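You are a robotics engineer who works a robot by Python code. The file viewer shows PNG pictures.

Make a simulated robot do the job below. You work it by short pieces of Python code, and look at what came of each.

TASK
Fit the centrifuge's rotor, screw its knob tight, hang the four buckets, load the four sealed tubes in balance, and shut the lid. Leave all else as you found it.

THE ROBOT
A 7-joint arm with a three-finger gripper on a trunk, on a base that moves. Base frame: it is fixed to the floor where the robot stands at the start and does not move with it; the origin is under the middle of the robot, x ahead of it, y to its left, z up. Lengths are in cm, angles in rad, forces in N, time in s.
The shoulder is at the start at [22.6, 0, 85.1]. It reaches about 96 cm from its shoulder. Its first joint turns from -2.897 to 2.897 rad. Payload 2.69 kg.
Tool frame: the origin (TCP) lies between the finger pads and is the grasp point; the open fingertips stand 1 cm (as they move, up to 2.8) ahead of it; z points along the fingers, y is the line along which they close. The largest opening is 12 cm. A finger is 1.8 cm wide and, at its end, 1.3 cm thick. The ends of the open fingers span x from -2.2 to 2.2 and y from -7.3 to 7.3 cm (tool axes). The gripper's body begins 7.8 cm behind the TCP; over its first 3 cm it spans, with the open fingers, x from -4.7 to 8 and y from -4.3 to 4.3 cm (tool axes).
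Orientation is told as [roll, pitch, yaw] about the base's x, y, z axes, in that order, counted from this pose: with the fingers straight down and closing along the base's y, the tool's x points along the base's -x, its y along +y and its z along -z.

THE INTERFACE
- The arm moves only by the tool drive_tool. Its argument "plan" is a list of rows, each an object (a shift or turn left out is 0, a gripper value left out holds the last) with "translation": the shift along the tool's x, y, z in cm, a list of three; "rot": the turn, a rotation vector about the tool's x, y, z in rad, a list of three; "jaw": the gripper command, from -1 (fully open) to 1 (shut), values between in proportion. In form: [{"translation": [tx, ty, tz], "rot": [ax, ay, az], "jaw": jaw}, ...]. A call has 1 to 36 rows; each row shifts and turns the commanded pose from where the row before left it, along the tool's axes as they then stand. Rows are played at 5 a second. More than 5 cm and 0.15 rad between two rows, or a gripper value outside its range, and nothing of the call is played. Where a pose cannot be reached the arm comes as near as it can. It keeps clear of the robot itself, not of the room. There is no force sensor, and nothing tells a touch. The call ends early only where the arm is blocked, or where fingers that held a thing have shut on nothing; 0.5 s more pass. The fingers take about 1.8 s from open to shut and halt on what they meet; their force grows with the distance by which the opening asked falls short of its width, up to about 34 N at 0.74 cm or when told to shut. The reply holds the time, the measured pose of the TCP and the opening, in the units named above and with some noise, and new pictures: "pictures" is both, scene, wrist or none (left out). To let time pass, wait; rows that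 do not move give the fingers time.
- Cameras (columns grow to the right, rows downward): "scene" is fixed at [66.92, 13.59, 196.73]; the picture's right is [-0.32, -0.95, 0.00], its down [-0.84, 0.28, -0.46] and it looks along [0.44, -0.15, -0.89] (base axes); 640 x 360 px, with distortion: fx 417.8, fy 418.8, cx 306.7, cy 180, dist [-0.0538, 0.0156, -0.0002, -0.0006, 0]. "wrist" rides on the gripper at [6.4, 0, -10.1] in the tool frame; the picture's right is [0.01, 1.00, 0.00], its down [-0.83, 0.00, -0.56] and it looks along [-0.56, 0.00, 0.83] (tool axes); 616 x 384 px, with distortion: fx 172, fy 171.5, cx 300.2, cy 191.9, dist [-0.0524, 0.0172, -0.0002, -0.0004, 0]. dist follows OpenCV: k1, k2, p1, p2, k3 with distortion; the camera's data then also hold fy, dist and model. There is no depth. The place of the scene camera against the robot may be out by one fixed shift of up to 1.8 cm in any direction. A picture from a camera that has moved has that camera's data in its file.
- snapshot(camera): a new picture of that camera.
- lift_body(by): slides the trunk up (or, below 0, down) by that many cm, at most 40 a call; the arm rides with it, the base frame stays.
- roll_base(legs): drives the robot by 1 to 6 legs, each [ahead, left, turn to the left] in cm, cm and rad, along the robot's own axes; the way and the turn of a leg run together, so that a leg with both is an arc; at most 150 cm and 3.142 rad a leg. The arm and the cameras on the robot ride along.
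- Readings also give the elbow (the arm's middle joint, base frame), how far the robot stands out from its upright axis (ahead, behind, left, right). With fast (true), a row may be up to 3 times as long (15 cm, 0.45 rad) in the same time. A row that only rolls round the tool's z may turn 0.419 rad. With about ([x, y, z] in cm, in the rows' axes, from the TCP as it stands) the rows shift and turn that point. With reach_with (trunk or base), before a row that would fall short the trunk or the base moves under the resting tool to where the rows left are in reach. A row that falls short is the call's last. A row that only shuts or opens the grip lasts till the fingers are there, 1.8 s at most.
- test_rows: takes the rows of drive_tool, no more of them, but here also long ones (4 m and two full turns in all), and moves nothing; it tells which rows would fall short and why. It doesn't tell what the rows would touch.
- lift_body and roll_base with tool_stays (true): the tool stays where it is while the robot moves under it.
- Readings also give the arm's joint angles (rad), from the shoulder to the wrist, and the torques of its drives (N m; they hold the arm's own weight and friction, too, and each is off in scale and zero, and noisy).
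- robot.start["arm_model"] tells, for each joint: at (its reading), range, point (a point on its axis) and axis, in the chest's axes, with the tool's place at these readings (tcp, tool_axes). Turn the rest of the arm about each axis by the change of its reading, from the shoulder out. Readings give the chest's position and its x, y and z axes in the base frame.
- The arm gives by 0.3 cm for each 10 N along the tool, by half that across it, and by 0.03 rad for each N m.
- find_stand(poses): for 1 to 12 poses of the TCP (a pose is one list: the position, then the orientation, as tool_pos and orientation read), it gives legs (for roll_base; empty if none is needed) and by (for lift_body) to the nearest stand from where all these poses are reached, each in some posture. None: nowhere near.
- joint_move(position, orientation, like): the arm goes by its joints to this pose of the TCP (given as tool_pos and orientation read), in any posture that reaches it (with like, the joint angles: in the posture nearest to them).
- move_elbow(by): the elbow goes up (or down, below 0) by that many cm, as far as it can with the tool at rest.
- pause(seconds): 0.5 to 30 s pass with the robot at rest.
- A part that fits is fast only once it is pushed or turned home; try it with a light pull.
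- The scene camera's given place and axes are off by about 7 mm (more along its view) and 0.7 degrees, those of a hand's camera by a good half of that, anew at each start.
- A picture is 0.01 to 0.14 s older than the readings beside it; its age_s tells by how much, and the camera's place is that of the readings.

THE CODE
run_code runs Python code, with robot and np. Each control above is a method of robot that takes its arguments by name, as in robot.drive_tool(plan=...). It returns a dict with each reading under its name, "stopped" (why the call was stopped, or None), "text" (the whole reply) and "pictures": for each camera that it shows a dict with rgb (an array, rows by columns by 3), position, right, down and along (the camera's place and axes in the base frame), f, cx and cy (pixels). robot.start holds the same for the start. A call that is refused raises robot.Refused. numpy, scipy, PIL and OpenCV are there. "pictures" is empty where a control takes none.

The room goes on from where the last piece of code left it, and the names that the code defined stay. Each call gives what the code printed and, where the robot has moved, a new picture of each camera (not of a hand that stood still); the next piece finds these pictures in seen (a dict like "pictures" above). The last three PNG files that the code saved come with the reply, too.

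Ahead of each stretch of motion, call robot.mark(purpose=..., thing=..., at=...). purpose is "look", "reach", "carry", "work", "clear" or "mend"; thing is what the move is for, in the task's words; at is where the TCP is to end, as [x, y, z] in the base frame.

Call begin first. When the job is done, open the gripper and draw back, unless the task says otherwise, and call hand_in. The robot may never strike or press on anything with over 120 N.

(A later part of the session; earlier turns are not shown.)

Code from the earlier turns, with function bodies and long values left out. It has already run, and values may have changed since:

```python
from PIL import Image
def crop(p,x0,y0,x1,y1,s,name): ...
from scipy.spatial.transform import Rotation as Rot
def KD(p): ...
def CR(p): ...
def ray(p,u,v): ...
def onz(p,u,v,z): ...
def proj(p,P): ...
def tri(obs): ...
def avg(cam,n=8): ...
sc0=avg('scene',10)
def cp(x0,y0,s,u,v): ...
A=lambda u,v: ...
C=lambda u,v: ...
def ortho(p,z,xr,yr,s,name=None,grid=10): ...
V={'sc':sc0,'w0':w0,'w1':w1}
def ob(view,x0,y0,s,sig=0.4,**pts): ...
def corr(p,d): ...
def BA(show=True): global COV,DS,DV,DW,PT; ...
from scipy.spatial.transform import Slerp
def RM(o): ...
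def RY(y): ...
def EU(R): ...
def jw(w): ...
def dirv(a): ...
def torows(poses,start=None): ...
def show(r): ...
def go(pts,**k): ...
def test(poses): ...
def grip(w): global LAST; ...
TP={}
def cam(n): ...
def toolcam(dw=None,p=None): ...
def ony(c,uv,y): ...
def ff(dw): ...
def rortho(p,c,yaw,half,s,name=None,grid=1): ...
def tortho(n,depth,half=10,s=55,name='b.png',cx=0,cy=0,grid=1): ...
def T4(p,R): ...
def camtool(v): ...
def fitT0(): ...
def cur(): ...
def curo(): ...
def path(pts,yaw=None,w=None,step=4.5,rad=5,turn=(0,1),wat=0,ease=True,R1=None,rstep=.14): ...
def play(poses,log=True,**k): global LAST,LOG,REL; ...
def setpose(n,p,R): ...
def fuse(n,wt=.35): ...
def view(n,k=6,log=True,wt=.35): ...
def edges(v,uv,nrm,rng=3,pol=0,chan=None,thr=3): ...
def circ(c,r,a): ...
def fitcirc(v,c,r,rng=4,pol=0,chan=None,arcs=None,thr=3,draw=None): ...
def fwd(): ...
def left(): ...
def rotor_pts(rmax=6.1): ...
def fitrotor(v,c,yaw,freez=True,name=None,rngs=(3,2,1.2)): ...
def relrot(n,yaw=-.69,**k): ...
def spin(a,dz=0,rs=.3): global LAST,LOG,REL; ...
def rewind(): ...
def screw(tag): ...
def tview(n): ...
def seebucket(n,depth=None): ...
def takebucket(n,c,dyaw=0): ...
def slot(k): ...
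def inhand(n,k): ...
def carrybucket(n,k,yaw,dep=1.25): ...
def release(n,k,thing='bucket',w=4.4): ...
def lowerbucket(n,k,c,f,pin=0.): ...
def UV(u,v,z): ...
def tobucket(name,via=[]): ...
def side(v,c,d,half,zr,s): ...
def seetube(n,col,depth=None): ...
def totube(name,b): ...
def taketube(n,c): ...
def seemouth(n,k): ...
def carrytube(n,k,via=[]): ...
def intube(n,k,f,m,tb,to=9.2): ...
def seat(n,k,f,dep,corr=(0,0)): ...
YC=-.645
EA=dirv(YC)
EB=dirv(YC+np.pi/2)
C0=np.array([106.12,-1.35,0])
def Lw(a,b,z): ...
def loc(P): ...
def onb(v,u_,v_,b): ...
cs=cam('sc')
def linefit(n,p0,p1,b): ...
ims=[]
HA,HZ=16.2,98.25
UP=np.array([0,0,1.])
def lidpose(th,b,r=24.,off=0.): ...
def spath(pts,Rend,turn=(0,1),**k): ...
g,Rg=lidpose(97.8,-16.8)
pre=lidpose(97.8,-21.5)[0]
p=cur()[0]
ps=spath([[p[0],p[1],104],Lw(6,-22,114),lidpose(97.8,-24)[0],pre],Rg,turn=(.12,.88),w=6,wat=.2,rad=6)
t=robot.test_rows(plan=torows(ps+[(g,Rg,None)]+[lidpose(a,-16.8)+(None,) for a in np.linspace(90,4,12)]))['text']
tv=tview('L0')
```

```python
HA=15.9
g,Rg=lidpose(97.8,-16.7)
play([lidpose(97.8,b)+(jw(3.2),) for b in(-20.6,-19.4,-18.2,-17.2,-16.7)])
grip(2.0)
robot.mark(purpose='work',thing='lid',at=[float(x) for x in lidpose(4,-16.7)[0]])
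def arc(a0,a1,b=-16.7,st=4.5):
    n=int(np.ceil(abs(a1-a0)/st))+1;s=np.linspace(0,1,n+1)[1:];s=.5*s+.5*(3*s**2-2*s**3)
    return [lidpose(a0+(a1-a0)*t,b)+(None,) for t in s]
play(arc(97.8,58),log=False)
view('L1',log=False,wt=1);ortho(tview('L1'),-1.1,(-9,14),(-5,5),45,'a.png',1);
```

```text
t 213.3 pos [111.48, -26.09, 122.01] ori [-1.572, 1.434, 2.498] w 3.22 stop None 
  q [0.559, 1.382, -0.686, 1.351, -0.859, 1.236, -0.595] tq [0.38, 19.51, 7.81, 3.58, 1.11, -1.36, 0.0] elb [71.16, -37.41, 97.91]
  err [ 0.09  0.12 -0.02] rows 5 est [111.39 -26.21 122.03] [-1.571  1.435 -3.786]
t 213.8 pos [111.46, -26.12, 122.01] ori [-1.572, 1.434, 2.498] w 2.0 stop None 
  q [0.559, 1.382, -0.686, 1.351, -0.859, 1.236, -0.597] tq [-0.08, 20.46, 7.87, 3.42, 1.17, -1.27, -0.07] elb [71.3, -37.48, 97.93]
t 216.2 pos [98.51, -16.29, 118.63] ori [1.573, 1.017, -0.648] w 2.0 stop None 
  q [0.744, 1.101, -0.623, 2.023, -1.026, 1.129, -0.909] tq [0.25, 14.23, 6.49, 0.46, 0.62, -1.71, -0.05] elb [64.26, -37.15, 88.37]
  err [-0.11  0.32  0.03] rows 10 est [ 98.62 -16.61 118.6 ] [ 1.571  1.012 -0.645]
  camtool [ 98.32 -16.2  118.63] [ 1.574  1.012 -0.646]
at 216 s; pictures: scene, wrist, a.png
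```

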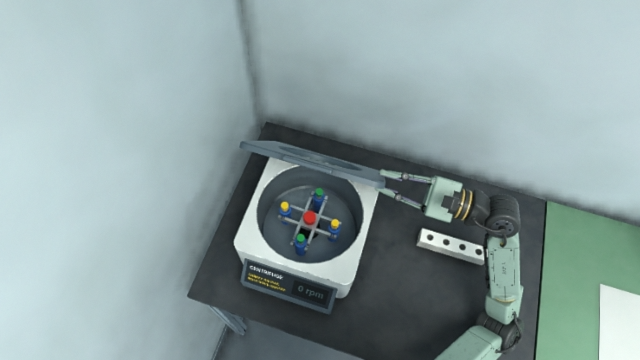

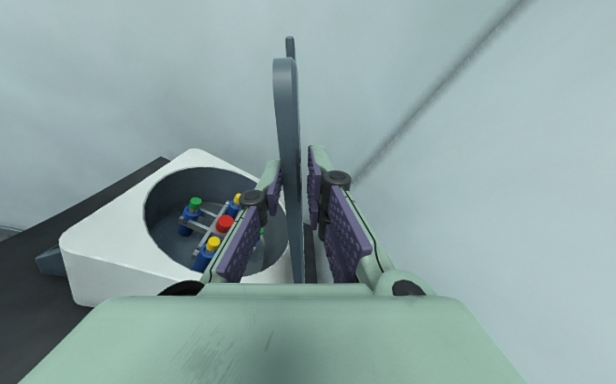

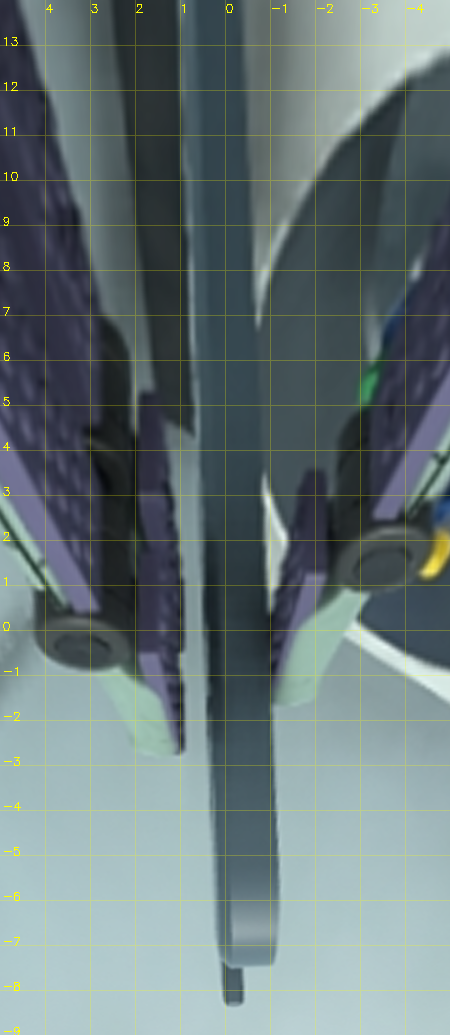

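```python
LAST=robot.move_elbow(by=24);show(LAST);print(LAST['text'][:200])
view('L2',log=False,wt=1);ortho(tview('L2'),-1.1,(-9,14),(-5,5),45,'a.png',1);
```

```text
t 218.0 pos [98.53, -16.27, 118.58] ori [1.572, 1.015, -0.639] w 2.05 stop None 
  q [1.241, 1.836, -1.283, 2.014, 0.222, 0.756, -1.932] tq [-0.03, 10.28, 9.98, -4.99, 1.44, -0.93, 0.02] elb [48.89, -38.76, 112.05]
clock: 218.0
tool_pos: [98.53, -16.27, 118.58]
orientation: [1.572, 1.015, -0.639]
gripper_width: 2.05
joint angles: [1.241, 1.836, -1.283, 2.014, 0.222, 0.756, -1.932]
joint torques: [-0.03, 10.28, 9
  camtool [ 98.48 -16.26 118.6 ] [ 1.575  1.012 -0.638]
at 218 s; pictures: scene, wrist, a.png
```

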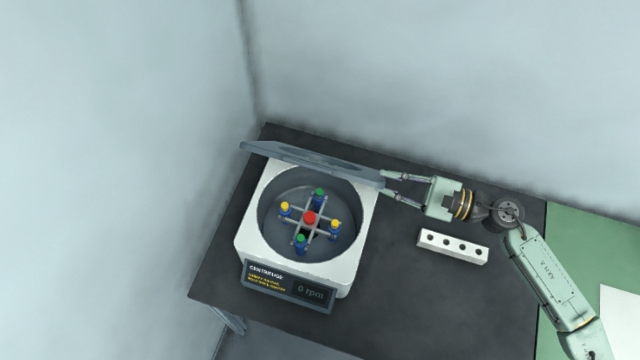

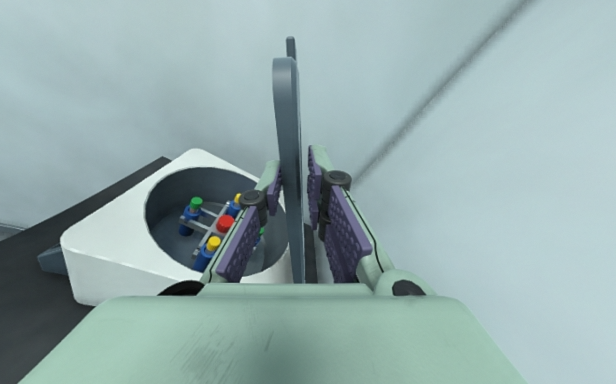

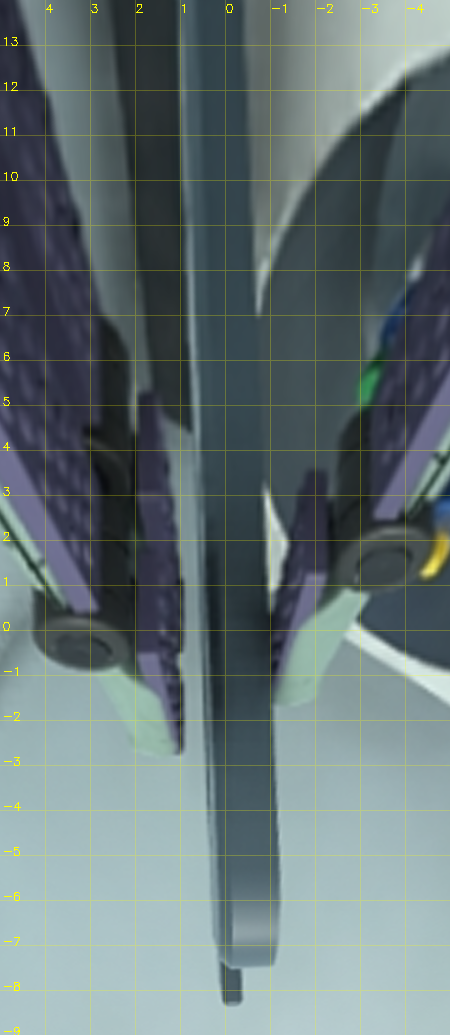

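```python
REL=np.eye(4);LOG=[(REL,np.array(LAST['tool_pos']),RM(LAST['orientation'])),(REL,)+camtool(V['L2']['raw'])]
print(loc(cur()[0]))
play(arc(58,32,b=-16.6))
if LAST['elbow'][2]>100: play(arc(32,9,b=-16.7))
view('L3',wt=1);ortho(tview('L3'),-1.1,(-10,14),(-7,4),45,'a.png',1);print(loc(TP['L3'][0]))
```

```text
[  2.88146176 -16.49900342 118.58760618]
t 219.9 pos [92.51, -12.28, 111.04] ori [1.563, 0.556, -0.656] w 2.05 stop None 
  q [1.386, 1.621, -1.302, 2.321, -0.009, 0.63, -2.306] tq [-0.29, 10.4, 9.32, -3.36, 1.35, -0.83, 0.06] elb [43.35, -38.35, 104.7]
  err [-0.07 -0.34  0.07] rows 7 est [ 92.56 -12.   110.99] [ 1.568  0.558 -0.647]
t 221.8 pos [89.92, -10.1, 101.98] ori [1.57, 0.161, -0.653] w 2.05 stop None 
  q [1.468, 1.363, -1.497, 2.459, -0.368, 0.628, -2.627] tq [0.23, 9.46, 8.29, 1.45, 1.43, -0.57, 0.06] elb [41.12, -36.9, 95.15]
  err [ 0.08 -0.1  -0.02] rows 7 est [ 89.86 -10.04 102.  ] [ 1.571  0.158 -0.647]
  camtool [ 90.1   -9.99 101.97] [ 1.572  0.158 -0.653]
[ -7.64894092 -16.63350652 101.97437407]
at 222 s; pictures: scene, wrist, a.png
```

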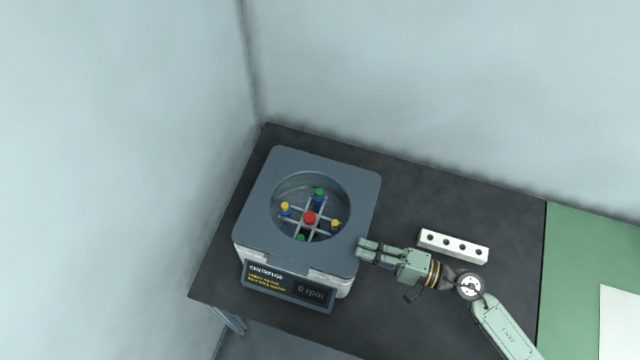

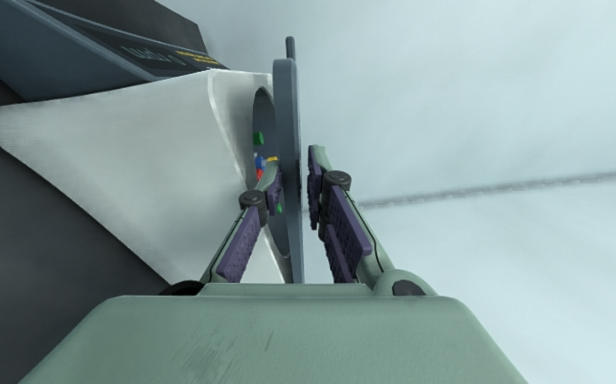

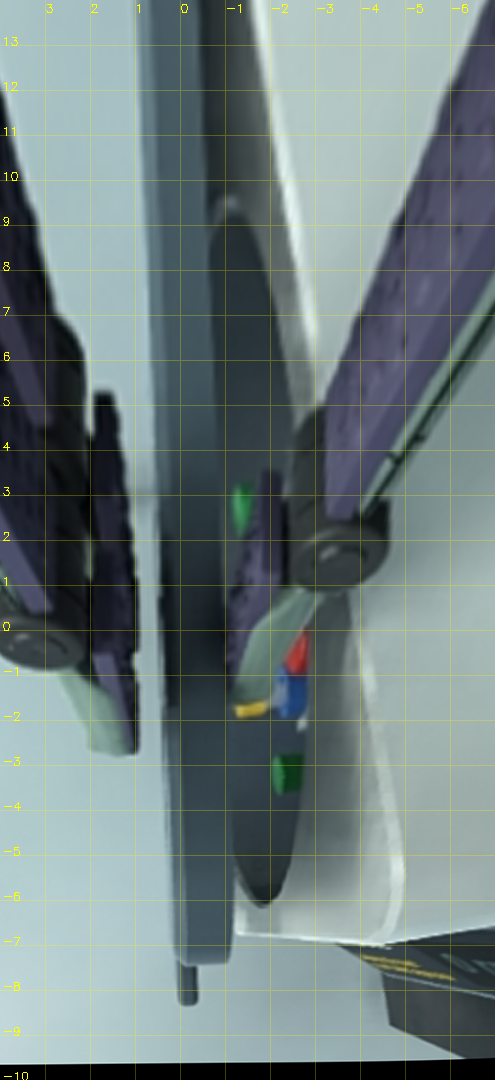

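```python
a0=loc(cur()[0])[0];p,R=cur();tip0=loc(p+2.75*R[:,2]-1.02*R[:,1]);print(tip0)
def tippose(o,zt,phi,th,w):
    R=Rot.from_rotvec(-np.radians(phi)*EA).as_matrix()@lidpose(th,0)[1]
    return Lw(tip0[0],-15.6+o,zt)-2.75*R[:,2]+w/2*R[:,1],R,jw(w)
ps=[tippose(*k) for k in[(1.65,100.65,4,8,2.6),(1.5,100.3,10,6.5,3.0),(1.3,99.95,17,5,3.0),(1.1,99.6,24,4,3.0),(.9,99.3,30,3,3.0),(.72,99.0,35,2.5,3.0),(.55,98.7,35,2,3.0),(.4,98.48,35,2,3.0),(.25,98.26,35,2,3.0),(.1,98.05,35,2,3.0),(-.05,97.88,35,2,3.0),(-.3,97.8,35,2,3.0),(-.9,97.9,35,2,3.0),(-2,98.6,35,2,3.0)]]
print(ps[-1][1][:,2]);t=robot.test_rows(plan=torows(ps))['text'];print(t);assert 'every row' in t
play(ps)
view('L4');crop(V['L4'],0,0,616,384,2,'a.png')
Image.fromarray(side(cam('L4'),Lw(-8,-15.6,0),EA,10,(94,102),70)).save('b.png')
V['sc3']=avg('scene',8);crop(V['sc3'],220,135,400,320,6,'c.png')
```

```text
[ -7.89988407 -13.91307429 100.98724706]
[ 0.49247293  0.65458421 -0.57357644]
every row is in reach
t 225.0 pos [88.44, -11.94, 101.25] ori [0.958, 0.023, -0.662] w 3.02 stop None 
  q [1.459, 1.847, -1.241, 2.389, -0.476, 0.841, -2.402] tq [-0.61, 9.76, 7.62, -4.08, 0.94, -0.94, 0.04] elb [41.81, -35.78, 112.59]
  err [ 0.01 -0.13 -0.16] rows 14 est [ 88.44 -11.85 101.38] [ 0.959  0.028 -0.664]
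  camtool [ 88.53 -11.87 101.18] [ 0.955  0.023 -0.66 ]
at 225 s; pictures: scene, wrist, a.png, b.png, c.png
```

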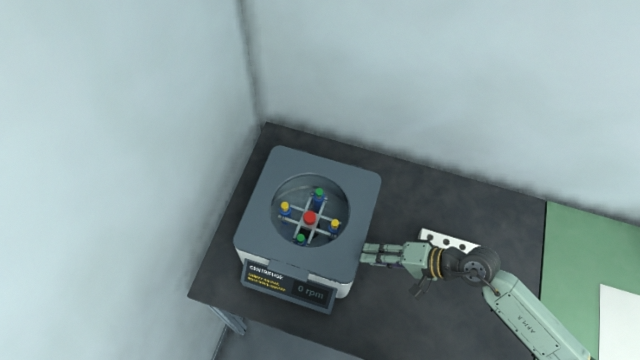

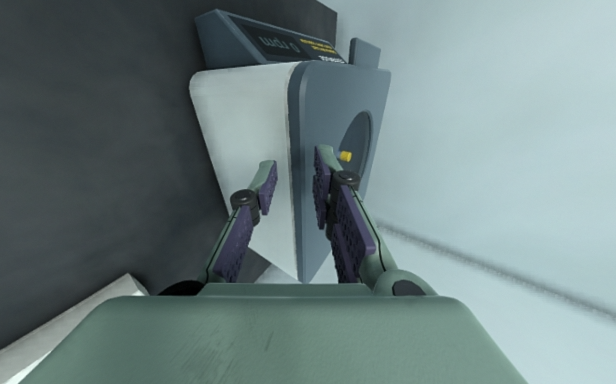

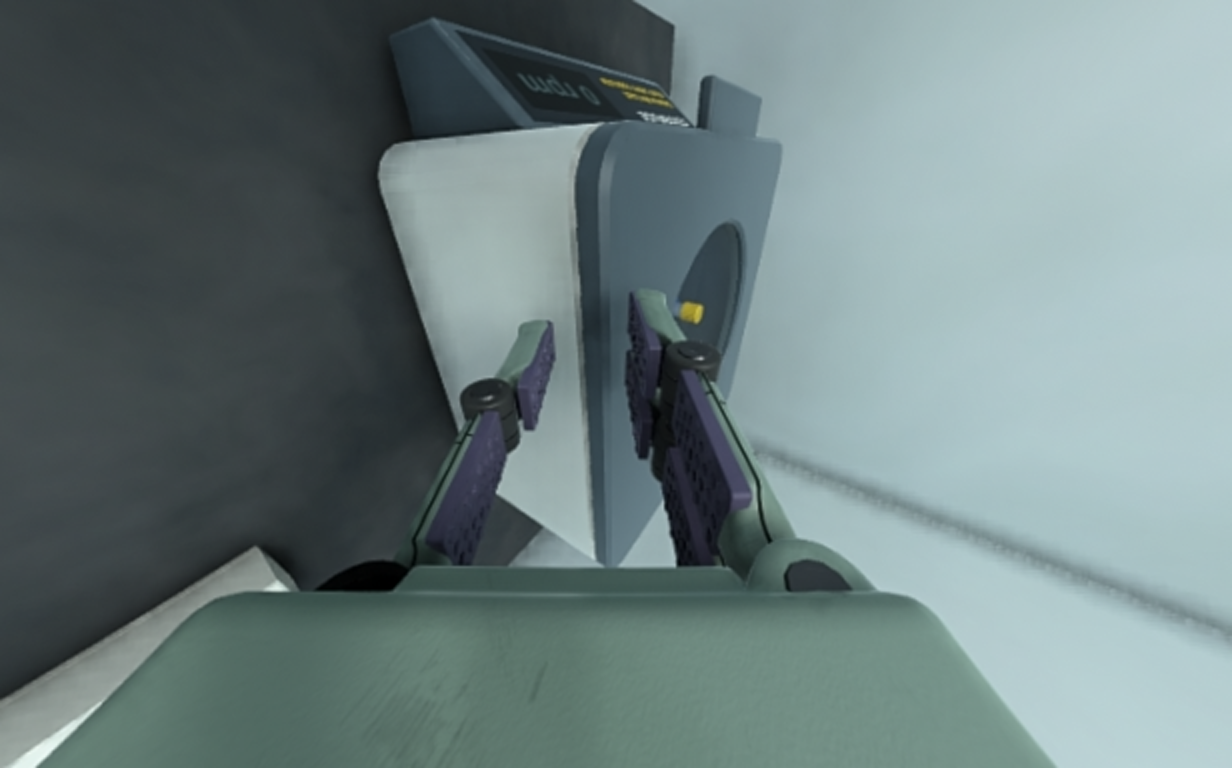

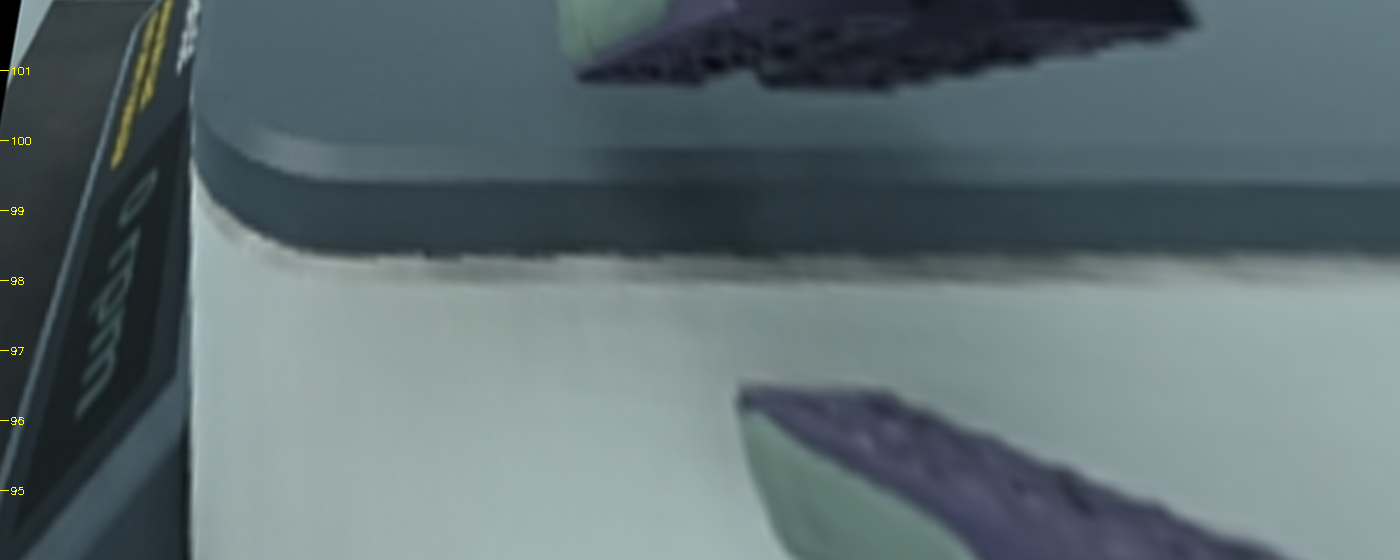

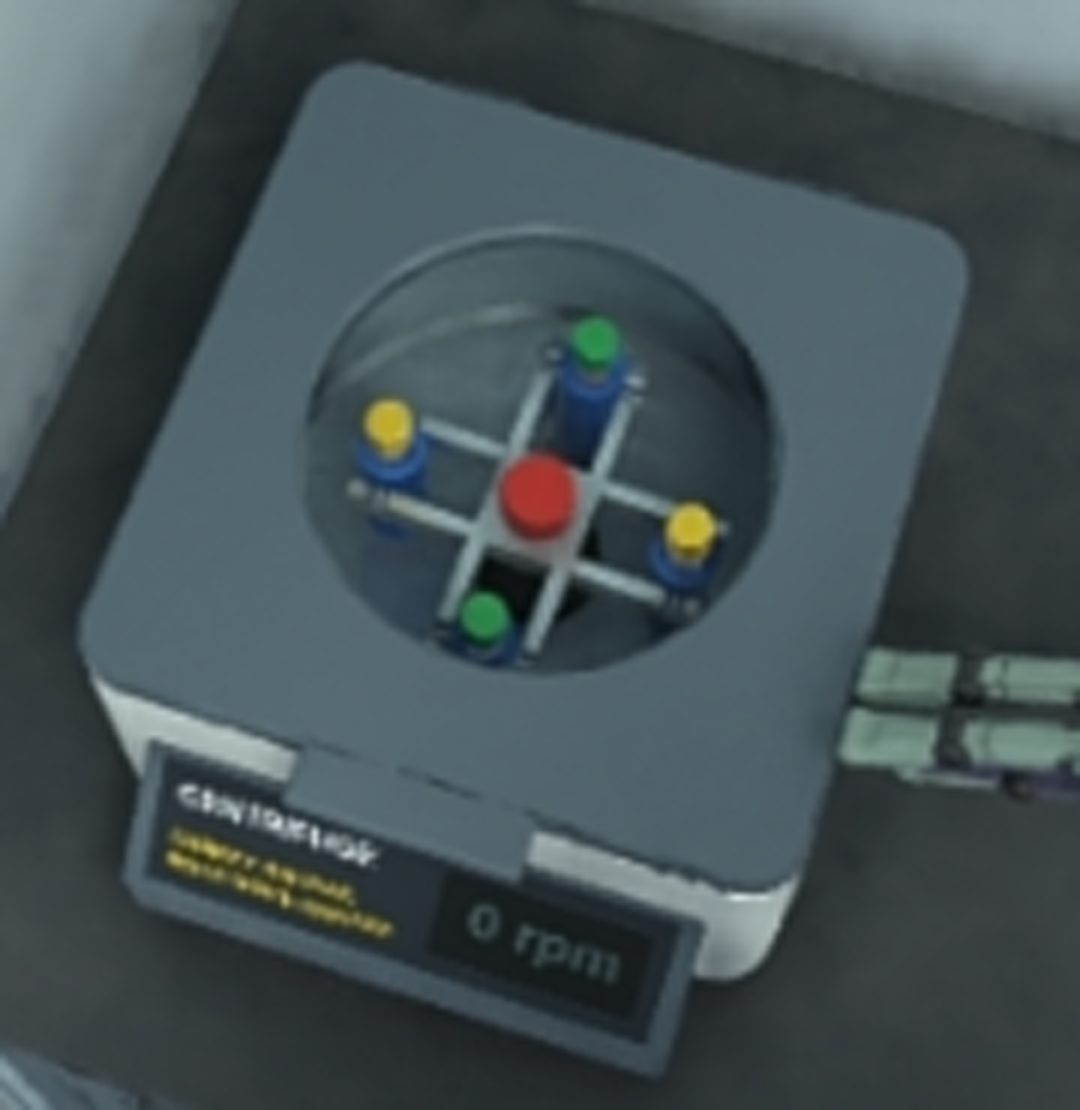

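```python
p,R=cur();e=p-13*EB+13*UP-2*EA
robot.mark(purpose='clear',thing='lid',at=[float(x) for x in e])
ps=spath([e],R,w=12,wat=.3,step=3)
print(robot.test_rows(plan=torows(ps))['text']);play(ps)
V['sc4']=avg('scene',8)
crop(np.vstack([sc0['rgb'][120:,170:],V['sc4']['rgb'][120:,170:]]),0,0,470,480,2.5,'a.png')
```

```text
every row is in reach
t 227.1 pos [78.96, -21.18, 114.42] ori [0.96, 0.024, -0.666] w 12.01 stop None 
  q [1.665, 1.792, -0.934, 2.086, -0.265, 1.368, -2.423] tq [-0.39, 11.56, 7.11, -4.43, 1.08, -0.98, -0.01] elb [34.96, -31.9, 111.94]
  err [-0.08 -0.13  0.06] rows 8 est [ 79.02 -21.06 114.37] [ 0.959  0.026 -0.663]
at 227 s; pictures: scene, wrist, a.png
```

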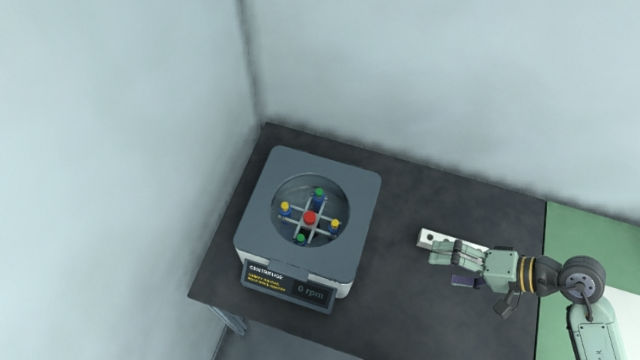

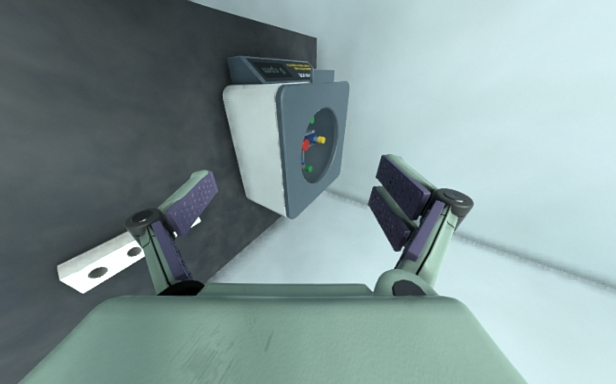

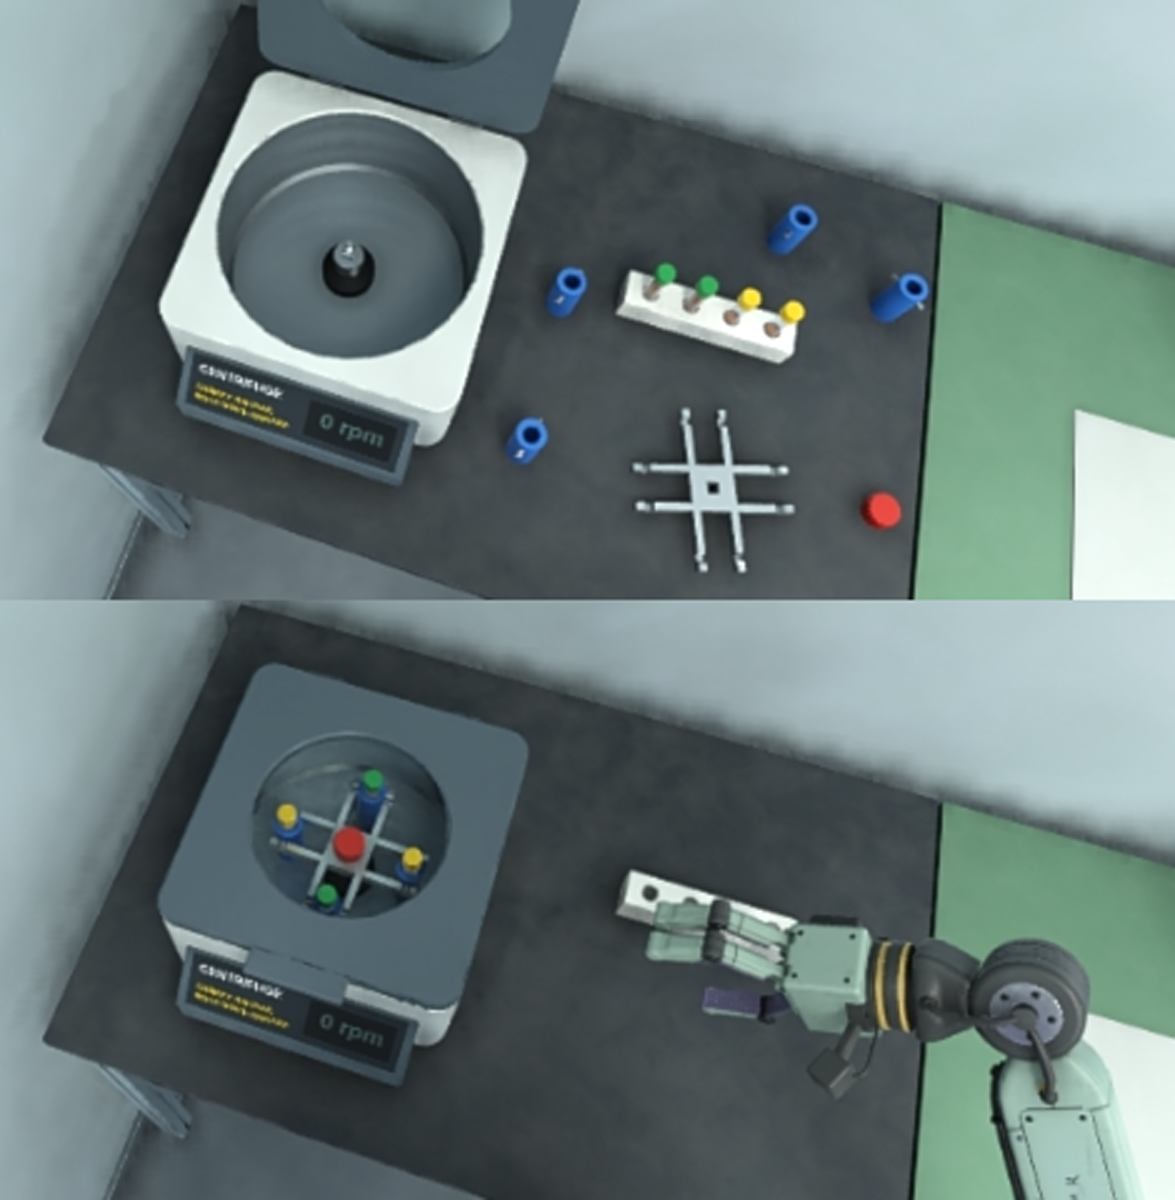

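Request:
hand_in()

```text
Handed in.
```

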